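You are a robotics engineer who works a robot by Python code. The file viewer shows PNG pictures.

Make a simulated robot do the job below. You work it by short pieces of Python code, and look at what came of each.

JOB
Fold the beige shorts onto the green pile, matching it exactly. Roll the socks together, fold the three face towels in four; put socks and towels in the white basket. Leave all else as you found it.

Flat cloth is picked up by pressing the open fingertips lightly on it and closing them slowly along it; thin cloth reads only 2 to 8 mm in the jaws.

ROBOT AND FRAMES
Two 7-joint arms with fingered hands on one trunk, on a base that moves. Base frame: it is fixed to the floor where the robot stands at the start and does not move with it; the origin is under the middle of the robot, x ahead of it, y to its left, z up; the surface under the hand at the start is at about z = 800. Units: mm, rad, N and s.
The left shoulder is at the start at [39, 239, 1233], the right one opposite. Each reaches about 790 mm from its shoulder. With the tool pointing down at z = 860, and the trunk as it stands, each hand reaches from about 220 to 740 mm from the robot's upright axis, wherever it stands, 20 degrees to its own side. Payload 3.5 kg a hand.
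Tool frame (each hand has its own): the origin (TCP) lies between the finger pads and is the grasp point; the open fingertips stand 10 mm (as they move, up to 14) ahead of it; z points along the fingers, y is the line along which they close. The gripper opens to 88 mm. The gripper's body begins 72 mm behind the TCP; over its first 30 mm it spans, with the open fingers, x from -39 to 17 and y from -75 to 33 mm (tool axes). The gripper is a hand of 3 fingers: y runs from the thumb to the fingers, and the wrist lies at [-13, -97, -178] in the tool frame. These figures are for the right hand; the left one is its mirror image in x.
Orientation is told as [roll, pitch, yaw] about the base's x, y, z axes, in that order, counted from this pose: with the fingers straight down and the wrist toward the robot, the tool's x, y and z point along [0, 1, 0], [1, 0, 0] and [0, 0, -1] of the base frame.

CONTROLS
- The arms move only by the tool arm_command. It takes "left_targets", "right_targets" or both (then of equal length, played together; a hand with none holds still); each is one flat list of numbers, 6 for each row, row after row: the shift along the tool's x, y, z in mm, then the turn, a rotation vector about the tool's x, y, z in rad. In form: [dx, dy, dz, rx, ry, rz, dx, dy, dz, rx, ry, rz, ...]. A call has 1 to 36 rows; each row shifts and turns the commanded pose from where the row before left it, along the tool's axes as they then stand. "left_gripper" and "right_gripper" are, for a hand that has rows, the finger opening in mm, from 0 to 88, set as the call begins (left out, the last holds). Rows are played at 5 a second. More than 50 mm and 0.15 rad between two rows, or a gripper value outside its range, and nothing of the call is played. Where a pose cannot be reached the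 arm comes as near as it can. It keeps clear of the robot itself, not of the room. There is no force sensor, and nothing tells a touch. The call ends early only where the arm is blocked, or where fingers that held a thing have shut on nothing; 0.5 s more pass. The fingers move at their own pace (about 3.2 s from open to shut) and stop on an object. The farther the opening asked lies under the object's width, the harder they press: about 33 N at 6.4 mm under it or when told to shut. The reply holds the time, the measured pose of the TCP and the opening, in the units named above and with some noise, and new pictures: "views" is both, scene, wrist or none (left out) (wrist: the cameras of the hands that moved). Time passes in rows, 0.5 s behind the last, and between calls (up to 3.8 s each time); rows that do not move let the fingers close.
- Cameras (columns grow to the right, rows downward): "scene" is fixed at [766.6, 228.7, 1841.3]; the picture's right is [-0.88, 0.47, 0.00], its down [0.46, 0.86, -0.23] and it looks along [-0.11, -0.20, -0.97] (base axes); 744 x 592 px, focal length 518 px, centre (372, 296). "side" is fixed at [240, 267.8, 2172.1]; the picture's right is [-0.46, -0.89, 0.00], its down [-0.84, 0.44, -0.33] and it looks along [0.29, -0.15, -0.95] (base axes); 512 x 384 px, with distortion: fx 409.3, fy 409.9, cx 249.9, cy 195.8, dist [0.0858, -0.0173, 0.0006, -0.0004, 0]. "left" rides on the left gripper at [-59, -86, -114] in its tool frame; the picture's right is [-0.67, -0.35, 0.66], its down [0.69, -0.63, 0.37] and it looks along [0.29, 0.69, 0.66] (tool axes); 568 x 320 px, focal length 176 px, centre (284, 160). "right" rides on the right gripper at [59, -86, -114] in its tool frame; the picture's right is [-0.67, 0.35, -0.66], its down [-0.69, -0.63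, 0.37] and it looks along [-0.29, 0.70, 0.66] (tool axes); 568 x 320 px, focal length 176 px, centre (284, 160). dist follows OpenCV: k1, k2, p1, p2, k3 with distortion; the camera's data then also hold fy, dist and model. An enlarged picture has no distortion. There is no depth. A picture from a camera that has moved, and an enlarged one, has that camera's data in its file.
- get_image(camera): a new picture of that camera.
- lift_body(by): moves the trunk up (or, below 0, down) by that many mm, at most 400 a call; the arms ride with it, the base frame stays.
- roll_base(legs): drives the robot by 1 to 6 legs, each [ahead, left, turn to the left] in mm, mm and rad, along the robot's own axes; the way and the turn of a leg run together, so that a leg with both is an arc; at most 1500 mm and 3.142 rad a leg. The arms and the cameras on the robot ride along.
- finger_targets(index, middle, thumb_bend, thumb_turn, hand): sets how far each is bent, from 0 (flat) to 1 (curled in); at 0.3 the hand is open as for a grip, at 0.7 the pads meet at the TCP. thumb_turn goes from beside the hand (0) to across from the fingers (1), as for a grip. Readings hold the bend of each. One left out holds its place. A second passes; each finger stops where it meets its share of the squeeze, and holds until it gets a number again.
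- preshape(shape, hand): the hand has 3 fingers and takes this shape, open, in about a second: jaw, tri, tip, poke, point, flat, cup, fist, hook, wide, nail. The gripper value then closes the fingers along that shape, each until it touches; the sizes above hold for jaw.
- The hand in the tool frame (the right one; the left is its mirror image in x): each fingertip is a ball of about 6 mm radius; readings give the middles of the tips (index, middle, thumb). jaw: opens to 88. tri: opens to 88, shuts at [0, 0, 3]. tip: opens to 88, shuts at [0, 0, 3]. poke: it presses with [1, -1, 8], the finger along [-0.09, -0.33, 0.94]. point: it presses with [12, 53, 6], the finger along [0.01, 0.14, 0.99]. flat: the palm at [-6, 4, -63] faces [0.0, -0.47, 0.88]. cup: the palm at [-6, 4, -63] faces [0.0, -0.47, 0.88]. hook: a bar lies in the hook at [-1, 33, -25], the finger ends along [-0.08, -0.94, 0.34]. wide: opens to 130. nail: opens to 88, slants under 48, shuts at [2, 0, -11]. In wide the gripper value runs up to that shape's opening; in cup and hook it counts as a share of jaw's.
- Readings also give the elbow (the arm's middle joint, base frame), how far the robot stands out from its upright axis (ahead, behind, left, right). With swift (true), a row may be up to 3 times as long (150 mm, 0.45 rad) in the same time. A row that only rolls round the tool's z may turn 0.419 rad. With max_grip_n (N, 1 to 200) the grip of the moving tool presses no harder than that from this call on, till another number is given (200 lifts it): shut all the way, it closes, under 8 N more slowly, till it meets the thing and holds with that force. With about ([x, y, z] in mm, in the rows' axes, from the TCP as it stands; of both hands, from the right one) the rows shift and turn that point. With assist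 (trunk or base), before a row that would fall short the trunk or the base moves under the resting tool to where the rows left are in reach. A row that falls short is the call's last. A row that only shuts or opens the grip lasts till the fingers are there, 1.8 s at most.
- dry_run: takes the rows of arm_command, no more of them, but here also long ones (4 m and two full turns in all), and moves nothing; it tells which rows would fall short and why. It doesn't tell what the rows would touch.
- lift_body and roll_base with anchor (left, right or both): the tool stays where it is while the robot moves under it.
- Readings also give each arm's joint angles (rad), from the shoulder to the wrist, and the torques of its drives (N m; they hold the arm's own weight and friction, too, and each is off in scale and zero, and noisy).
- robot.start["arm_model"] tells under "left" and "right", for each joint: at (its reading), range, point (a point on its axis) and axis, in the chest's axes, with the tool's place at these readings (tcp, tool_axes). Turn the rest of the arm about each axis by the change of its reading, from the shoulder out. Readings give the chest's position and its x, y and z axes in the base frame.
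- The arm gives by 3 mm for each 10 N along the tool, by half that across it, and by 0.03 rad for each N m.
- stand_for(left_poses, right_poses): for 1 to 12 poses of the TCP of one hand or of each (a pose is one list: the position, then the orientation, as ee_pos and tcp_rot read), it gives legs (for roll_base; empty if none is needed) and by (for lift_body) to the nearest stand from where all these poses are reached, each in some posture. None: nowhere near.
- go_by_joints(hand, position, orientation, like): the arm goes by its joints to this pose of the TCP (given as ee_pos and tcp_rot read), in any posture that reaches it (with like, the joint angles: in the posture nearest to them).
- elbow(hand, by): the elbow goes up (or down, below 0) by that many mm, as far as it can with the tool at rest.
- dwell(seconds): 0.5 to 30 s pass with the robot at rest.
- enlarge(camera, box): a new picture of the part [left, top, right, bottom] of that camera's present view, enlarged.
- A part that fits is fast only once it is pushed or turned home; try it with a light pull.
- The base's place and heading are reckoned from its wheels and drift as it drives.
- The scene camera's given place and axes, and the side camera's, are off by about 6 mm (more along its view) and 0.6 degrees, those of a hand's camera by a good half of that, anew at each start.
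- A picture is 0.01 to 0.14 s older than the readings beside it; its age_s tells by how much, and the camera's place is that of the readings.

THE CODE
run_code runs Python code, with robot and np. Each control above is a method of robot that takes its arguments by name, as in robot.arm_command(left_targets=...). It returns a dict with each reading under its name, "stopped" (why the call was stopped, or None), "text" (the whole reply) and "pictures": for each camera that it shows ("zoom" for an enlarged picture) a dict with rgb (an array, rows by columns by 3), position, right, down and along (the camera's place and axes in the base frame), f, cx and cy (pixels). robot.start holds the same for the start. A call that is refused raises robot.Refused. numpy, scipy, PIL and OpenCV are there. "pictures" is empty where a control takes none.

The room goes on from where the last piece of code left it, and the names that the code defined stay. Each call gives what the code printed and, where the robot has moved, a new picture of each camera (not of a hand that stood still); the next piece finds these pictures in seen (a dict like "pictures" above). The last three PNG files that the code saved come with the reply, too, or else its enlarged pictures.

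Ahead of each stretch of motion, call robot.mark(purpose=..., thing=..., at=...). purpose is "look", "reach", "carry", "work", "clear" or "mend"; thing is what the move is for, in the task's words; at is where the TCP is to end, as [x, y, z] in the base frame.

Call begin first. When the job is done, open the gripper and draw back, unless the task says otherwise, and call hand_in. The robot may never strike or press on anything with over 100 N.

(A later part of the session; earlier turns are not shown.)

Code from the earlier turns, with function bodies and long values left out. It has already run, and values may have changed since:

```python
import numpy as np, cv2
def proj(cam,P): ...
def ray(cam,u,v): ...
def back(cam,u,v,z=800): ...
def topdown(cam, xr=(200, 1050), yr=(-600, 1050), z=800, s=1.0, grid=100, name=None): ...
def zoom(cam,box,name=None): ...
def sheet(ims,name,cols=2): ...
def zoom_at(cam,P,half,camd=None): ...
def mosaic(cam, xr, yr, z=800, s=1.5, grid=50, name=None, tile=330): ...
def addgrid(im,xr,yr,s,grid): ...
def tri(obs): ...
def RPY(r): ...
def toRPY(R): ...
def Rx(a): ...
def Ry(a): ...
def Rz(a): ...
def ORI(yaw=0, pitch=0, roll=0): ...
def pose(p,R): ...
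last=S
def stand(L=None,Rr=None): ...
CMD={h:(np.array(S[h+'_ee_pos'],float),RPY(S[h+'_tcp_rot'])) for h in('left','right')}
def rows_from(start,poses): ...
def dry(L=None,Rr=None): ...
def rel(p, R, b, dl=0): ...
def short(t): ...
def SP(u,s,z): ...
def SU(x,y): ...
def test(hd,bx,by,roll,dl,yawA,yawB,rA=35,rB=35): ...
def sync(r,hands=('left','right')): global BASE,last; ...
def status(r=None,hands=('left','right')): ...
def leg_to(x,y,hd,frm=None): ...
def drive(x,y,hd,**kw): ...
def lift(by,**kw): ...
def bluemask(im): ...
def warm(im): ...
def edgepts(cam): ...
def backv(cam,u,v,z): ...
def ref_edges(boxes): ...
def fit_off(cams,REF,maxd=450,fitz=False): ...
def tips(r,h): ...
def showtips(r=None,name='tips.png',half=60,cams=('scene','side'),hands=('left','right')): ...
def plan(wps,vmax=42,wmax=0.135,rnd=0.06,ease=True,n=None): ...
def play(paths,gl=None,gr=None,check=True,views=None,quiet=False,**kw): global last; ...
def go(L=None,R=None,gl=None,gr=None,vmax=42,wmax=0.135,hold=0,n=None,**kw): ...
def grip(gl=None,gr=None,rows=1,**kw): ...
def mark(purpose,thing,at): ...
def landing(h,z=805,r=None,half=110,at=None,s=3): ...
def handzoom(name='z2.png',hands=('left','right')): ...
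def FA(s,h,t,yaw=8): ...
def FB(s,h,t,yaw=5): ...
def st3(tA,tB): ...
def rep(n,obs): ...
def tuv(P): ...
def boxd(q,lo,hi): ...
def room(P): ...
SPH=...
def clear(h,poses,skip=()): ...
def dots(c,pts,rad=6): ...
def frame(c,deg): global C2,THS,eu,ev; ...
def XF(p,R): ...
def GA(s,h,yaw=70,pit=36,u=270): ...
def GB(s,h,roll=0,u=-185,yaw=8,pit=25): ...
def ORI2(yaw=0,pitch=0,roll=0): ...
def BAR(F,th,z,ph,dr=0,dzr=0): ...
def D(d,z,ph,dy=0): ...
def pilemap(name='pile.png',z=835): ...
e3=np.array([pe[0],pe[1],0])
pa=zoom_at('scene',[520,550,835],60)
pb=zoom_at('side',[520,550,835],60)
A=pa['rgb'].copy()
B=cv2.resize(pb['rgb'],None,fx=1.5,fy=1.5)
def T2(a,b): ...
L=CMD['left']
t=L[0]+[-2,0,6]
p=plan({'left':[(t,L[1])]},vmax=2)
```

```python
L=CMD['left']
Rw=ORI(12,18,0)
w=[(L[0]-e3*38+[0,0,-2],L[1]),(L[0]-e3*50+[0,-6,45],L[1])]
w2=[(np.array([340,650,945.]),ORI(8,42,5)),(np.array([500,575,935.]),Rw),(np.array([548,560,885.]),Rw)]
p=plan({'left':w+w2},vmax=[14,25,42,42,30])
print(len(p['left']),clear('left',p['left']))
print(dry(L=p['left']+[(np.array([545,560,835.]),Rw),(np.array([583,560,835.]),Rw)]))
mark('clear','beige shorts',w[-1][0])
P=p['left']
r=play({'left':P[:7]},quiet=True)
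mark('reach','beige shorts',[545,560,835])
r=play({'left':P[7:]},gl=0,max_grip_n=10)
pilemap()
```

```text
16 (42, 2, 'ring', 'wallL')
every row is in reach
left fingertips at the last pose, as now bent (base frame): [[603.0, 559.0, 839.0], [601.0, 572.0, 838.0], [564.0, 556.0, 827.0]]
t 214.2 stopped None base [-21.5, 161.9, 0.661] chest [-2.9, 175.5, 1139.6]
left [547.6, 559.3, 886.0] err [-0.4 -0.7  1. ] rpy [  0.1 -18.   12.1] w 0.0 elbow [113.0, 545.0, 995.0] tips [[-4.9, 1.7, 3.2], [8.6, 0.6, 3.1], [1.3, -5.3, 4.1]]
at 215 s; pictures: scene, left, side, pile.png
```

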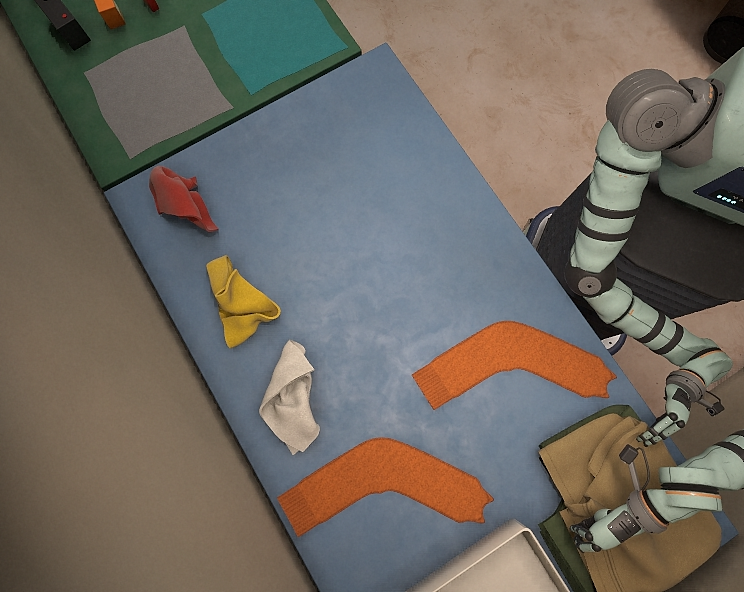

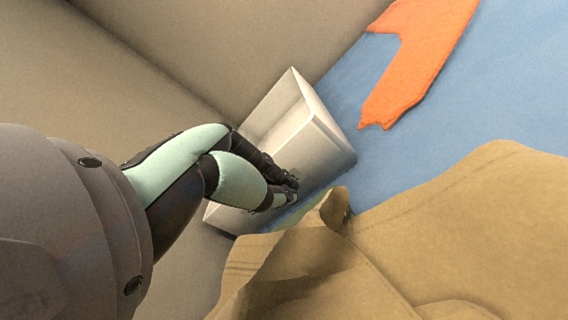

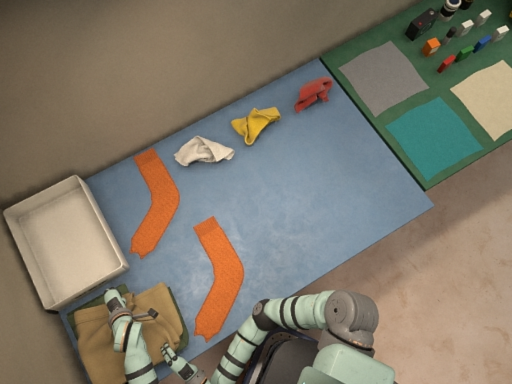

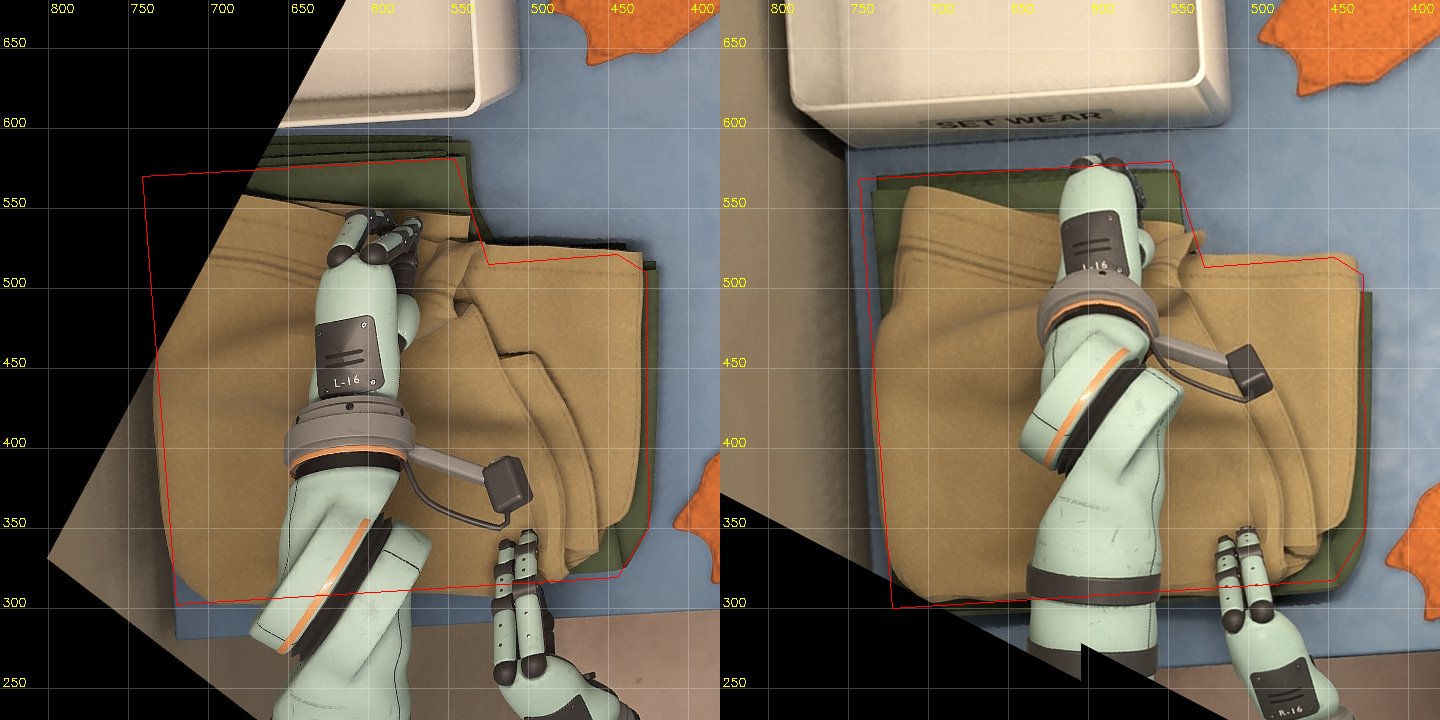

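```python
pl=zoom('left',[240,150,400,270]); pa=zoom_at('scene',[535,555,845],60)
im=pa['rgb'].copy()
for t in tips(last,'left'):
    uv=proj(pa,t-[1,-4,0]); cv2.circle(im,(int(uv[0]),int(uv[1])),int(6*pa['f']/((t-pa['position'])@pa['along'])),(255,0,0),1)
print(pl['rgb'].shape)
sheet([im,cv2.resize(pl['rgb'],None,fx=1.5,fy=1.5)],'z.png')
```

```text
(320, 568, 3)
at 217 s; pictures: z.png
```

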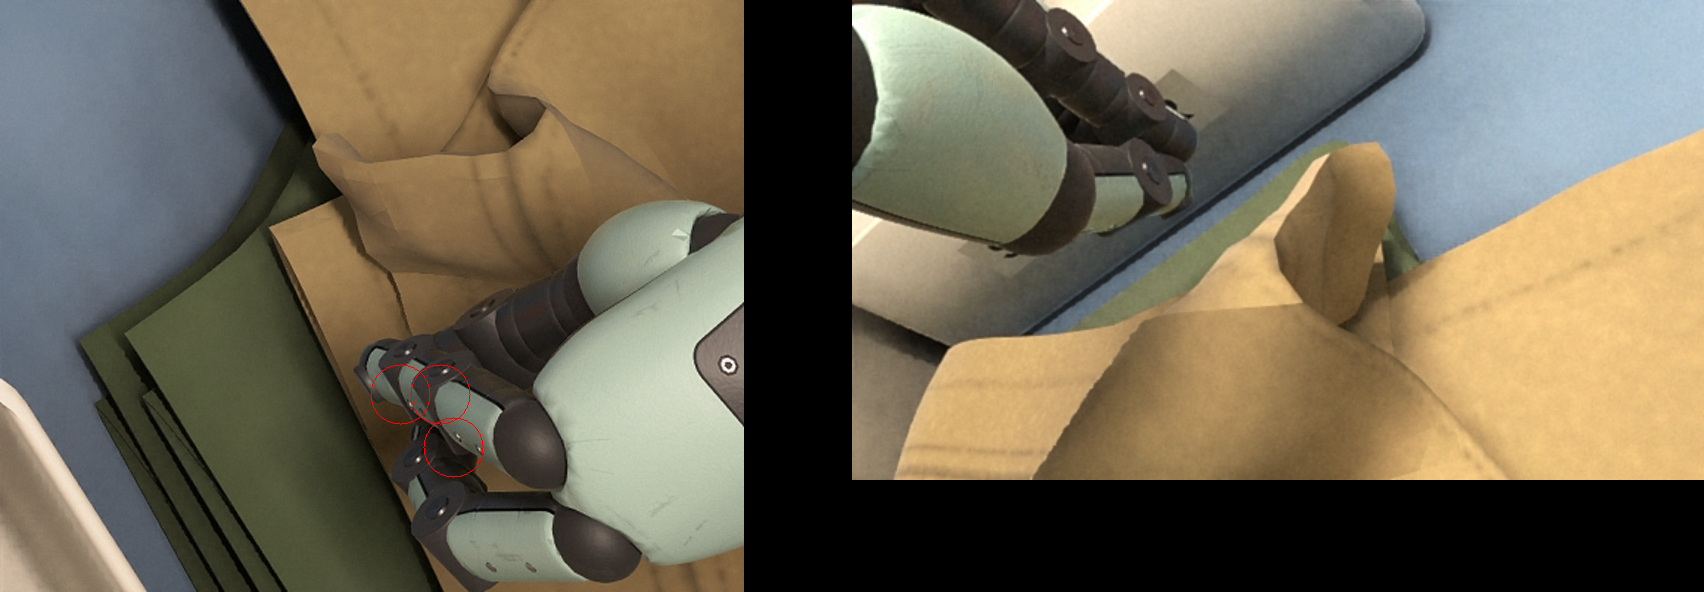

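```python
def T3(a,b): return tri([(pa,a),(pl,((b[0]-852)/1.5,b[1]/1.5))])
print('tip',T3((316,146),(1378,145)),T3((334,133),(1378,145)))
print('edge',T3((362,162),(1330,155)))
print('seam',T3((508,151),(1275,235)))
print('ridge',T3((545,107),(1302,303)),T3((492,88),(1345,322)))
print('green corner',T3((126,335),(1345,140)))
for z in (824,828,832,836): print(z,back(pa,270,229,z).round(1),back(pa,126,335,z).round(1), back(pa,390,272,z).round(1))
print(tips(last,'left'))
```

```text
tip (array([536.4, 518. , 869.6]), [0.6, 0.6]) (array([532.9, 516.5, 873.5]), [0.6, 0.6])
edge (array([531.9, 522.8, 878.4]), [1.2, 1.2])
seam (array([509.7, 528.7, 893.2]), [0.1, 0.1])
ridge (array([498.4, 526.3, 892.2]), [0.5, 0.5]) (array([501.3, 524.8, 879.8]), [3.1, 3.1])
green corner (array([581.3, 542.5, 829.7]), [1.0, 1.0])
824 [543. 540. 824.] [580.4 543.3 824. ] [525.6 558.8 824. ]
828 [543.9 538.8 828. ] [581.2 542.  828. ] [526.6 557.5 828. ]
832 [544.8 537.6 832. ] [581.9 540.8 832. ] [527.5 556.2 832. ]
836 [545.7 536.4 836. ] [582.6 539.5 836. ] [528.5 554.9 836. ]
[[551.17533079 555.0612113  883.47221834]
 [547.2865985  568.03425323 883.25325648]
 [543.63442583 559.78848991 880.46595996]]
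at 217 s; pictures: none, as the robot has not moved
```

```python
th=Rw@np.array([1.3,-5.3,4.1])
tgt=np.array([537,555,833.])+[1,-4,0]-th
print(tgt)
mark('reach','beige shorts',tgt)
r=go(L=[(tgt+[3,0,14],Rw),(tgt,Rw)],vmax=[20,6])
print(tips(r,'left'))
showtips(hands=('left',),half=50)
```

```text
[541.96145219 550.51298988 838.53712179]
t 219.0 stopped None base [-21.5, 162.0, 0.662] chest [-4.2, 174.7, 1139.8]
left [541.2, 549.1, 843.5] err [-0.8 -1.4  5. ] rpy [  0.2 -18.2  12. ] w 0.0 elbow [106.0, 534.0, 976.0] tips [[-6.1, -0.1, 3.0], [8.6, 0.6, 3.1], [2.4, 0.6, 0.9]]
[[543.29403005 543.31767055 840.60177566]
 [540.91153205 557.83959272 840.76754593]
 [541.53207502 551.62656968 842.83956694]]
at 219 s; pictures: scene, left, side, tips.png
```

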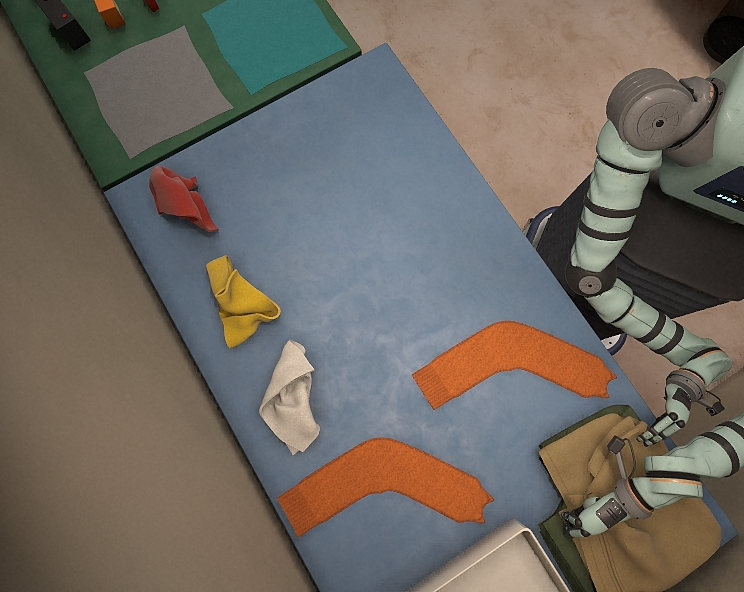

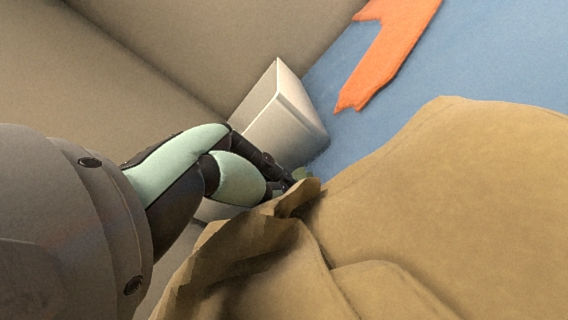

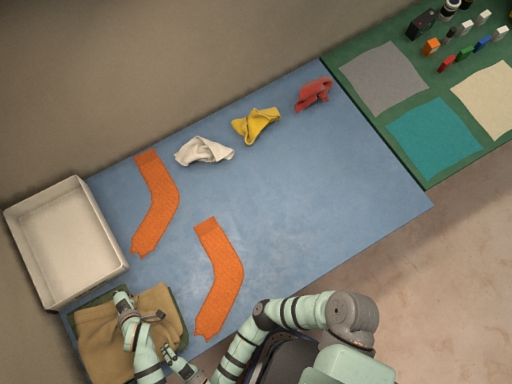

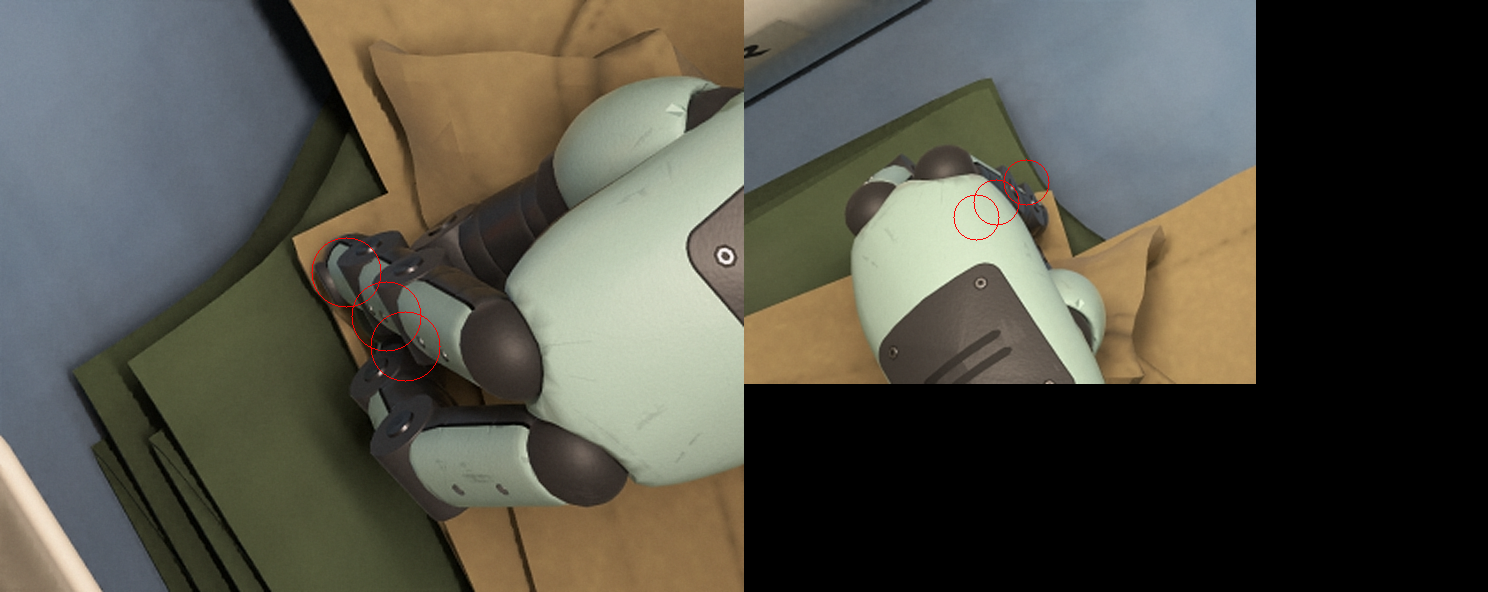

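```python
L=CMD['left']
a=L[0].copy(); a[2]=841.2
b=a+[22,2,-0.3]
mark('work','beige shorts',a+[36,3,0])
r=go(L=[(a,Rw),(b,Rw)],vmax=[3,6])
print(tips(r,'left'))
showtips(hands=('left',),half=90)
```

```text
t 220.8 stopped None base [-21.5, 161.9, 0.662] chest [-3.4, 175.2, 1139.6]
left [563.2, 551.4, 842.8] err [-0.8 -1.1  1.9] rpy [  0.1 -18.   12. ] w 0.0 elbow [128.0, 522.0, 997.0] tips [[-5.4, 0.6, 2.9], [9.0, -1.3, 3.3], [1.8, 0.9, 2.2]]
[[565.75692082 546.42813185 840.21684631]
 [561.11340277 560.16437366 839.27695212]
 [564.32661672 553.48348784 840.98897455]]
at 221 s; pictures: scene, left, side, tips.png
```

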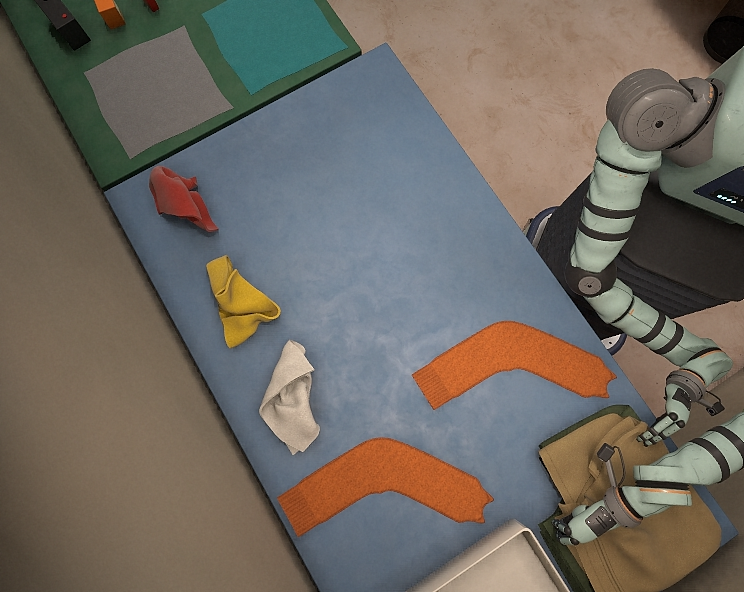

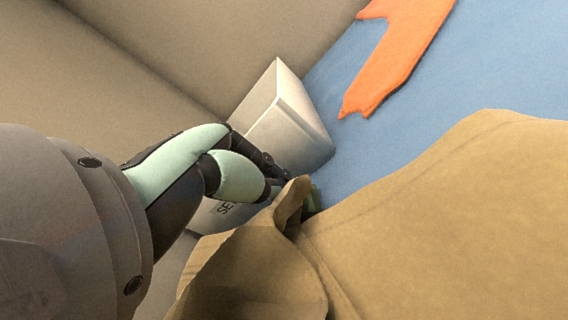

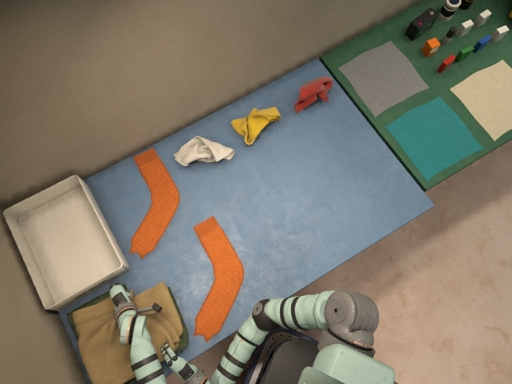

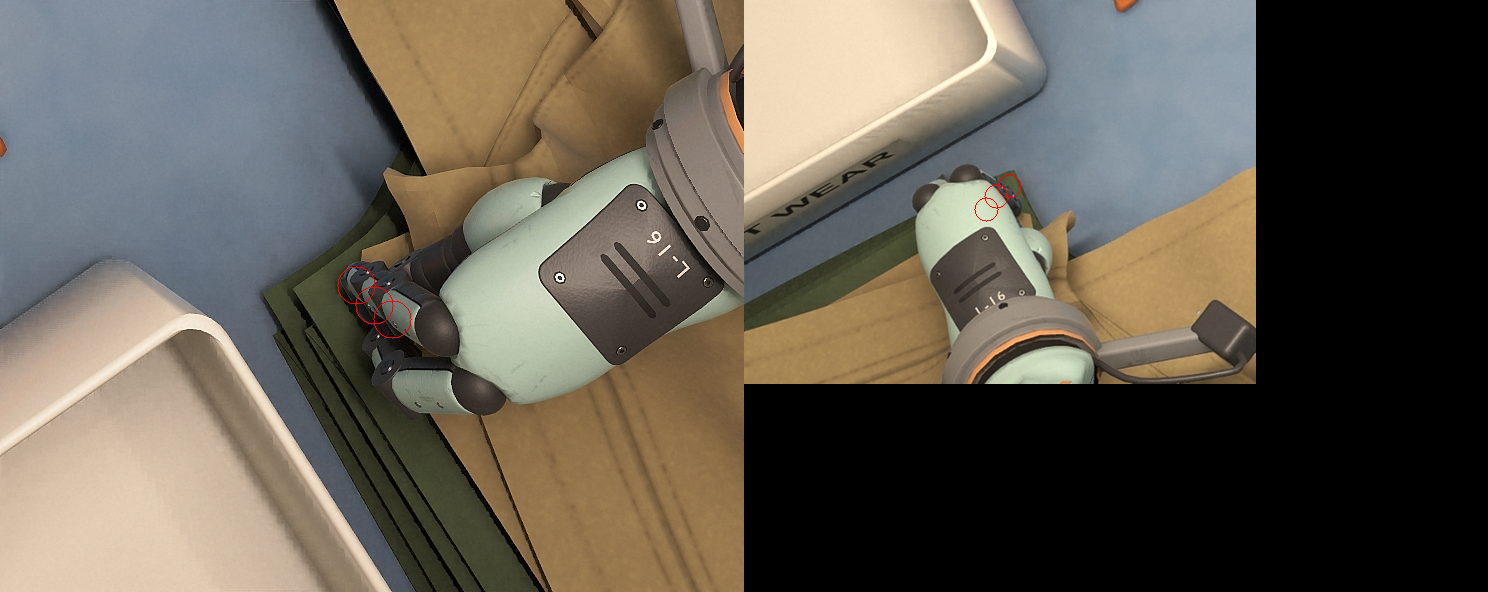

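```python
pilemap()
pa=zoom_at('scene',[545,545,833],45); pb=zoom_at('scene',[460,510,838],60)
im=pa['rgb'].copy()
for t in tips(last,'left'):
    uv=proj(pa,t-[1,-4,0]); cv2.circle(im,(int(uv[0]),int(uv[1])),int(6*pa['f']/((t-pa['position'])@pa['along'])),(255,0,0),1)
sheet([im,pb['rgb']],'z.png')
```

```text
at 221 s; pictures: pile.png, z.png
```

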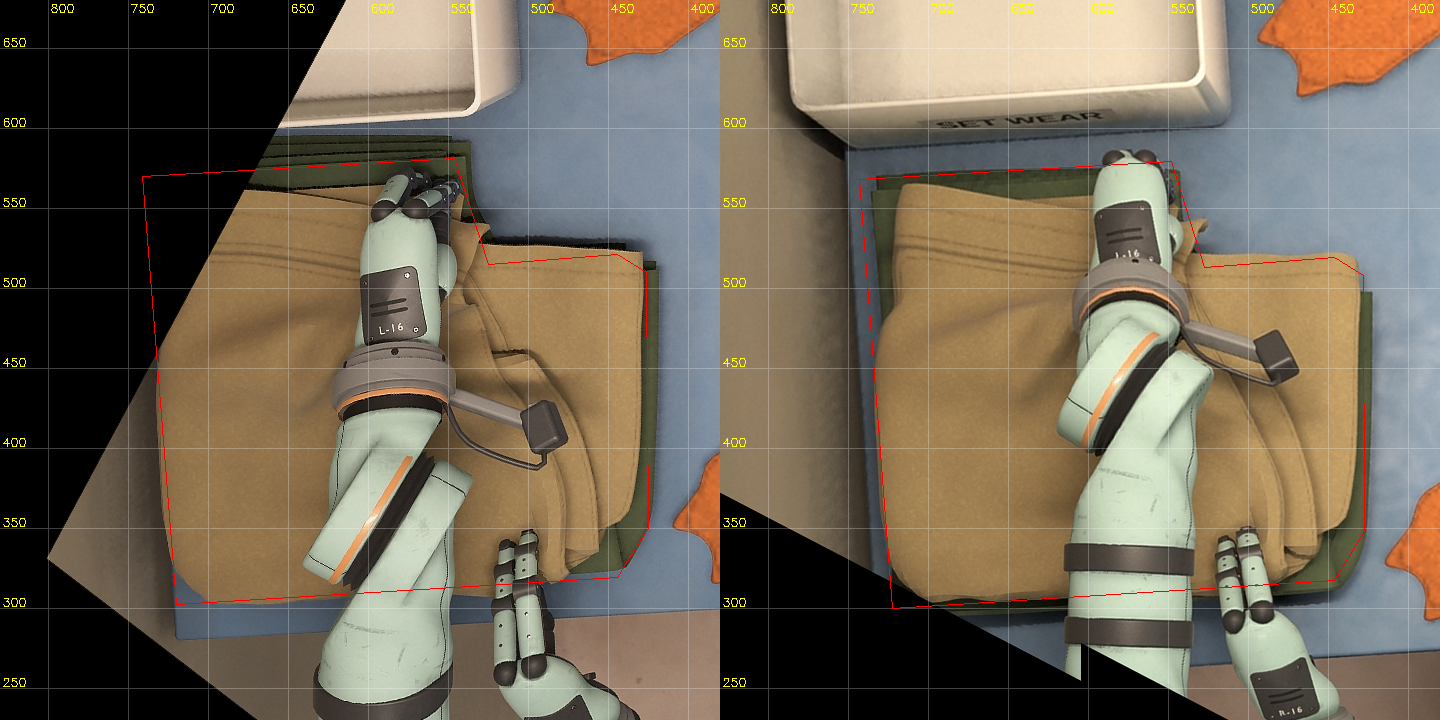

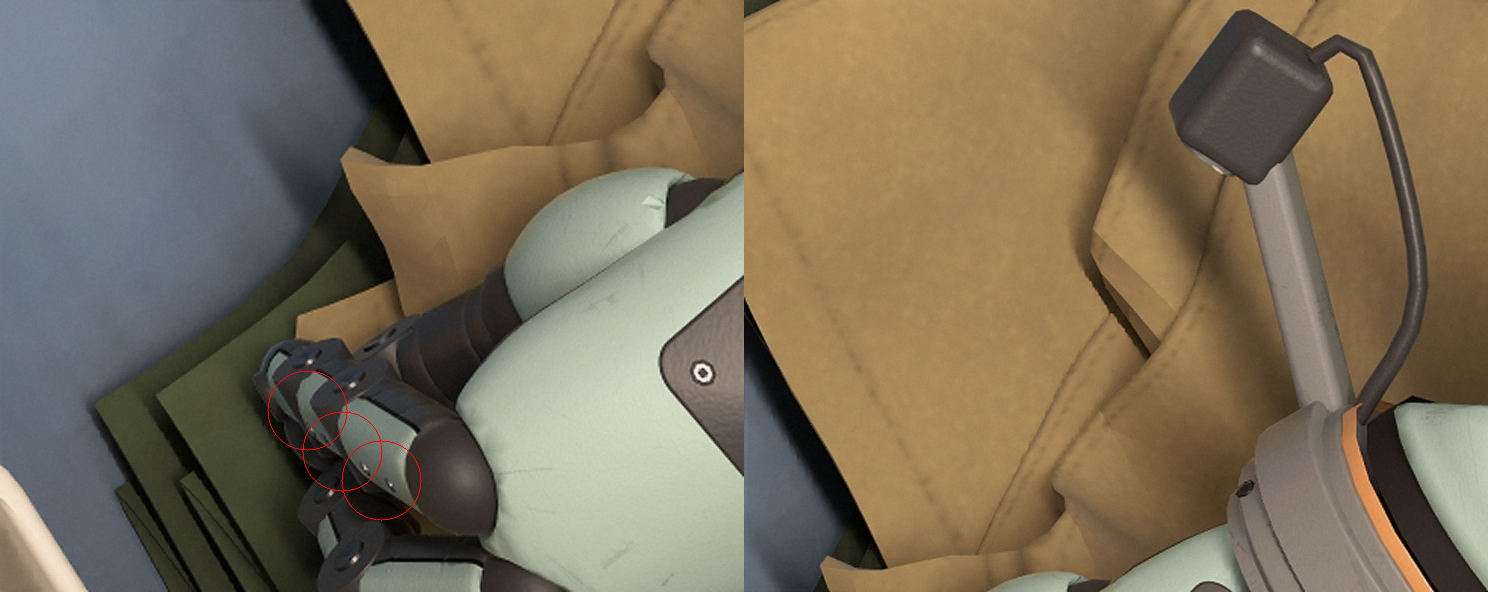

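```python
L=CMD['left']
a=L[0]+[-1,0,-1.6]; b=a+[16,1,-0.3]
r=go(L=[(a,Rw),(b,Rw)],vmax=[1.5,5])
print(tips(r,'left'))
pilemap()
pa=zoom_at('scene',[555,545,833],45); pb=zoom_at('scene',[460,510,838],60)
sheet([pa['rgb'],pb['rgb']],'z.png')
```

```text
t 222.7 stopped None base [-21.5, 161.9, 0.662] chest [-4.1, 174.7, 1139.7]
left [578.0, 553.3, 842.4] err [-1.  -0.2  3.4] rpy [  0.2 -18.   12. ] w 0.0 elbow [146.0, 509.0, 1016.0] tips [[-5.4, 0.6, 2.9], [9.0, -1.3, 3.3], [1.8, 0.9, 2.2]]
[[580.55896859 548.33452829 839.80659096]
 [575.90660005 562.0696224  838.89409077]
 [579.12461434 555.38754996 840.59241107]]
at 224 s; pictures: scene, left, side, pile.png, z.png
```

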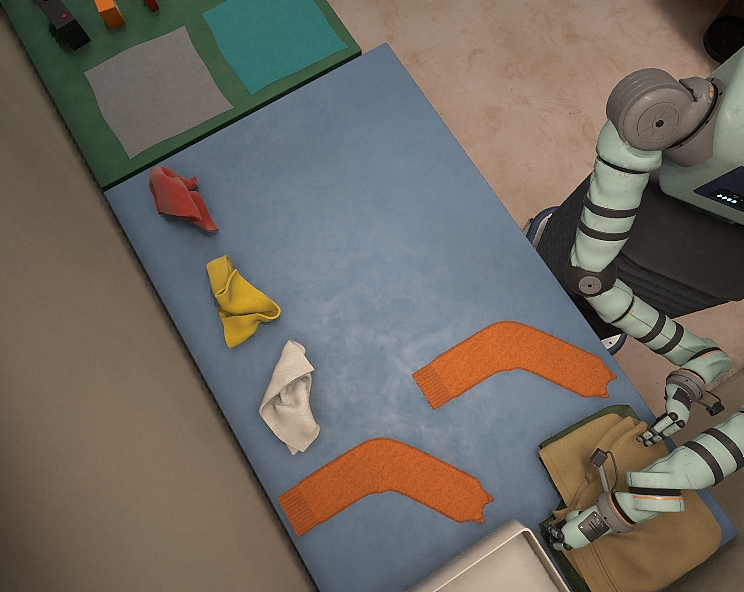

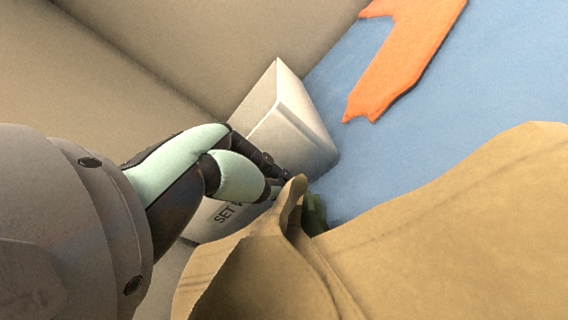

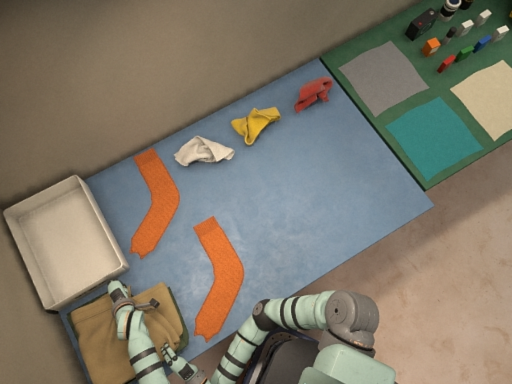

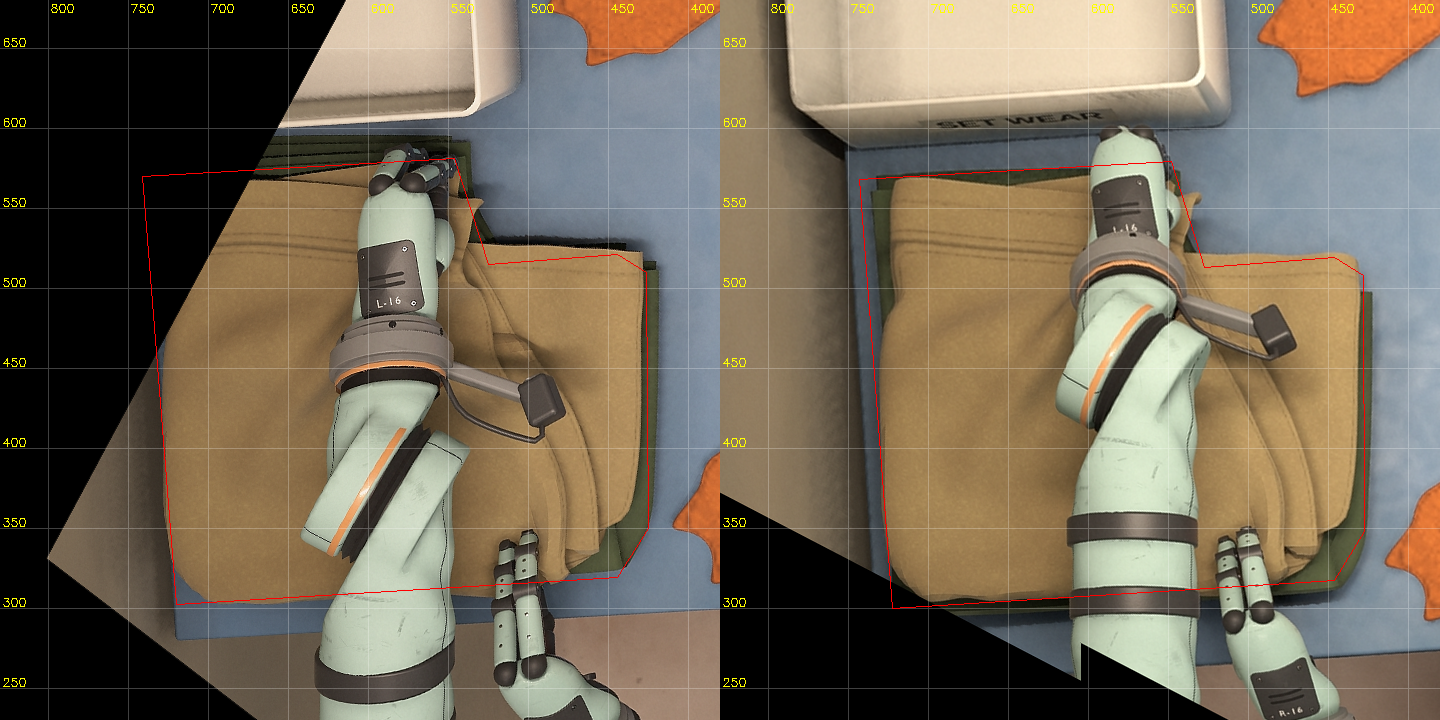

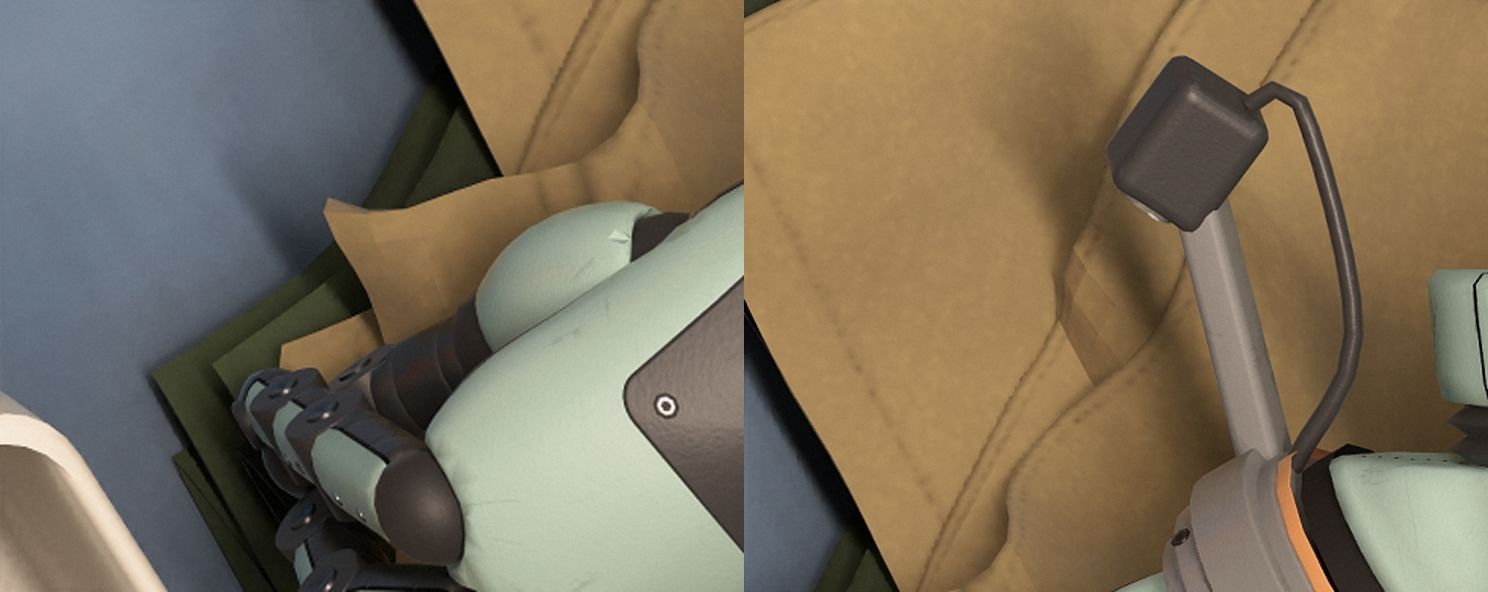

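```python
L=CMD['left']
a=L[0]+[1,2,16]; b=np.array([575,590,905.])
mark('reach','beige shorts',[555,540,860])
r=go(L=[(a,Rw),(b,ORI(-8,15,0))],vmax=[10,25])
pilemap()
pl=zoom('left',[240,150,420,290]); pa=zoom_at('scene',[545,555,845],70)
sheet([pa['rgb'],cv2.resize(pl['rgb'],None,fx=1.5,fy=1.5)],'z.png')
```

```text
t 226.2 stopped None base [-21.5, 161.9, 0.662] chest [-2.1, 175.6, 1139.0]
left [576.4, 589.1, 904.8] err [ 1.4 -0.9 -0.2] rpy [  0.  -14.9  -8. ] w 0.0 elbow [178.0, 506.0, 1107.0] tips [[-7.7, 0.2, 2.9], [9.7, 1.0, 3.2], [2.1, 0.8, 0.1]]
at 228 s; pictures: scene, left, side, pile.png, z.png
```

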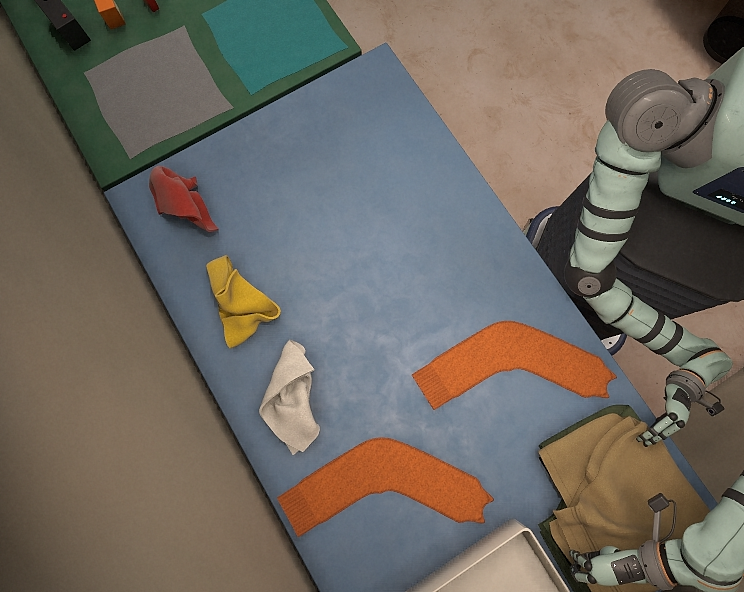

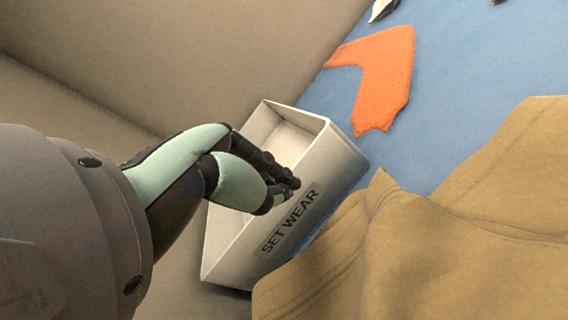

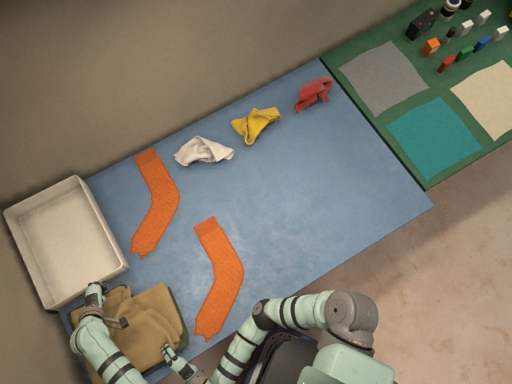

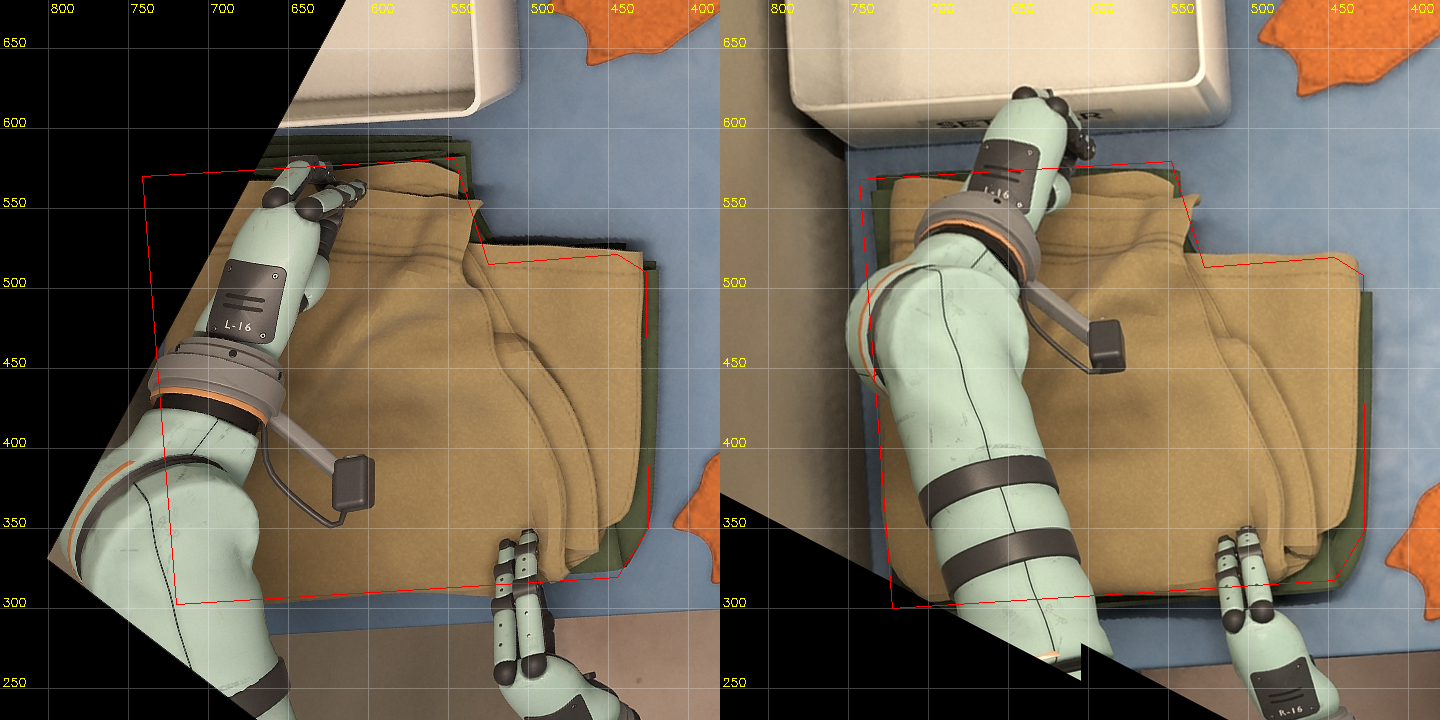

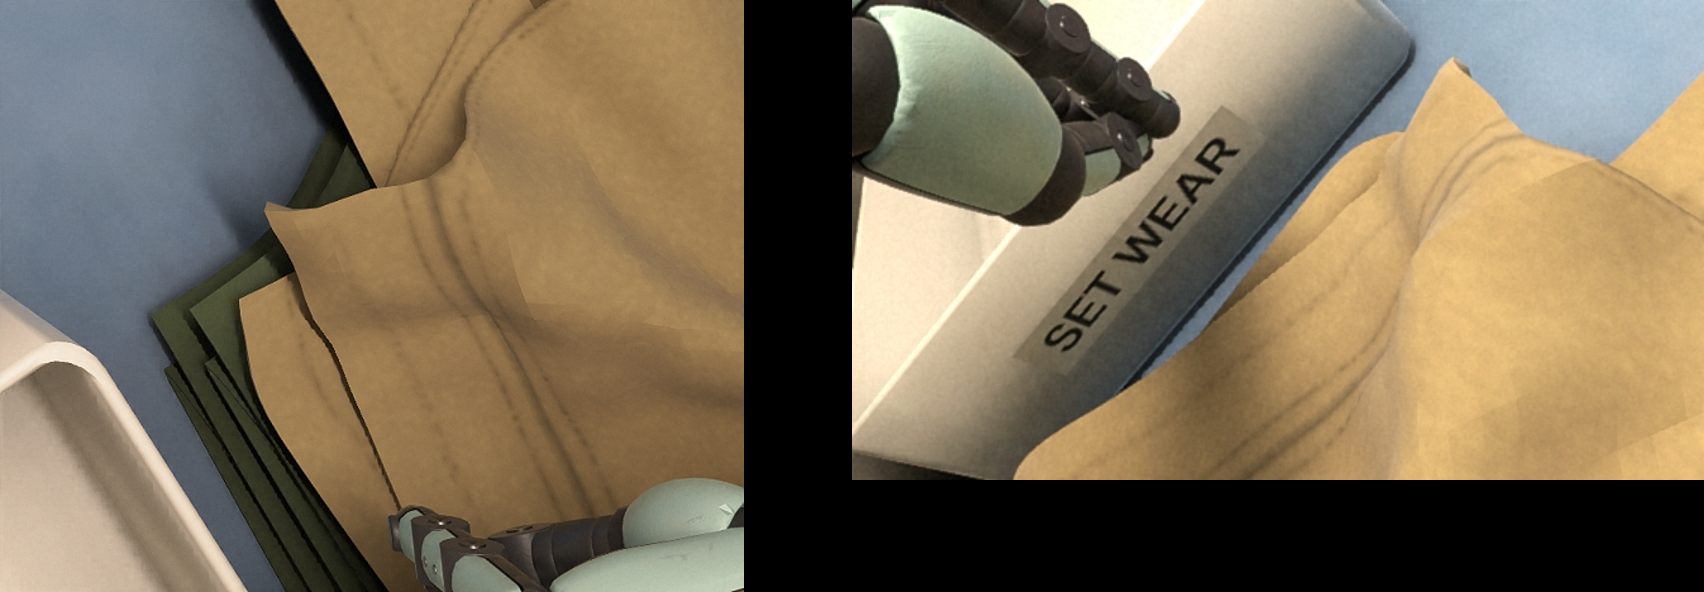

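```python
Rw=ORI(8,18,0)
w=[(np.array([524,553,895.]),Rw),(np.array([526,549,862.]),Rw),(np.array([535,548,842.3]),Rw),(np.array([553,548,842.0]),Rw)]
mark('work','beige shorts',w[-1][0])
r=go(L=w,vmax=[30,18,8,5])
print(tips(r,'left'))
pilemap()
pl=zoom('left',[240,150,420,290]); pa=zoom_at('scene',[545,555,845],70)
sheet([pa['rgb'],cv2.resize(pl['rgb'],None,fx=1.5,fy=1.5)],'z.png')
```

```text
t 230.6 stopped None base [-21.6, 161.9, 0.662] chest [-4.1, 175.0, 1139.5]
left [551.2, 547.8, 845.1] err [-1.8 -0.2  3.1] rpy [  0.1 -18.2   8.1] w 0.0 elbow [116.0, 549.0, 1003.0] tips [[-6.8, -2.5, 1.9], [9.0, -8.4, -0.8], [0.4, 6.1, -0.2]]
[[550.39638132 540.82162475 842.50067779]
 [541.78254087 555.5518454  843.25057944]
 [556.81834326 549.00108289 847.19800356]]
at 231 s; pictures: scene, left, side, pile.png, z.png
```

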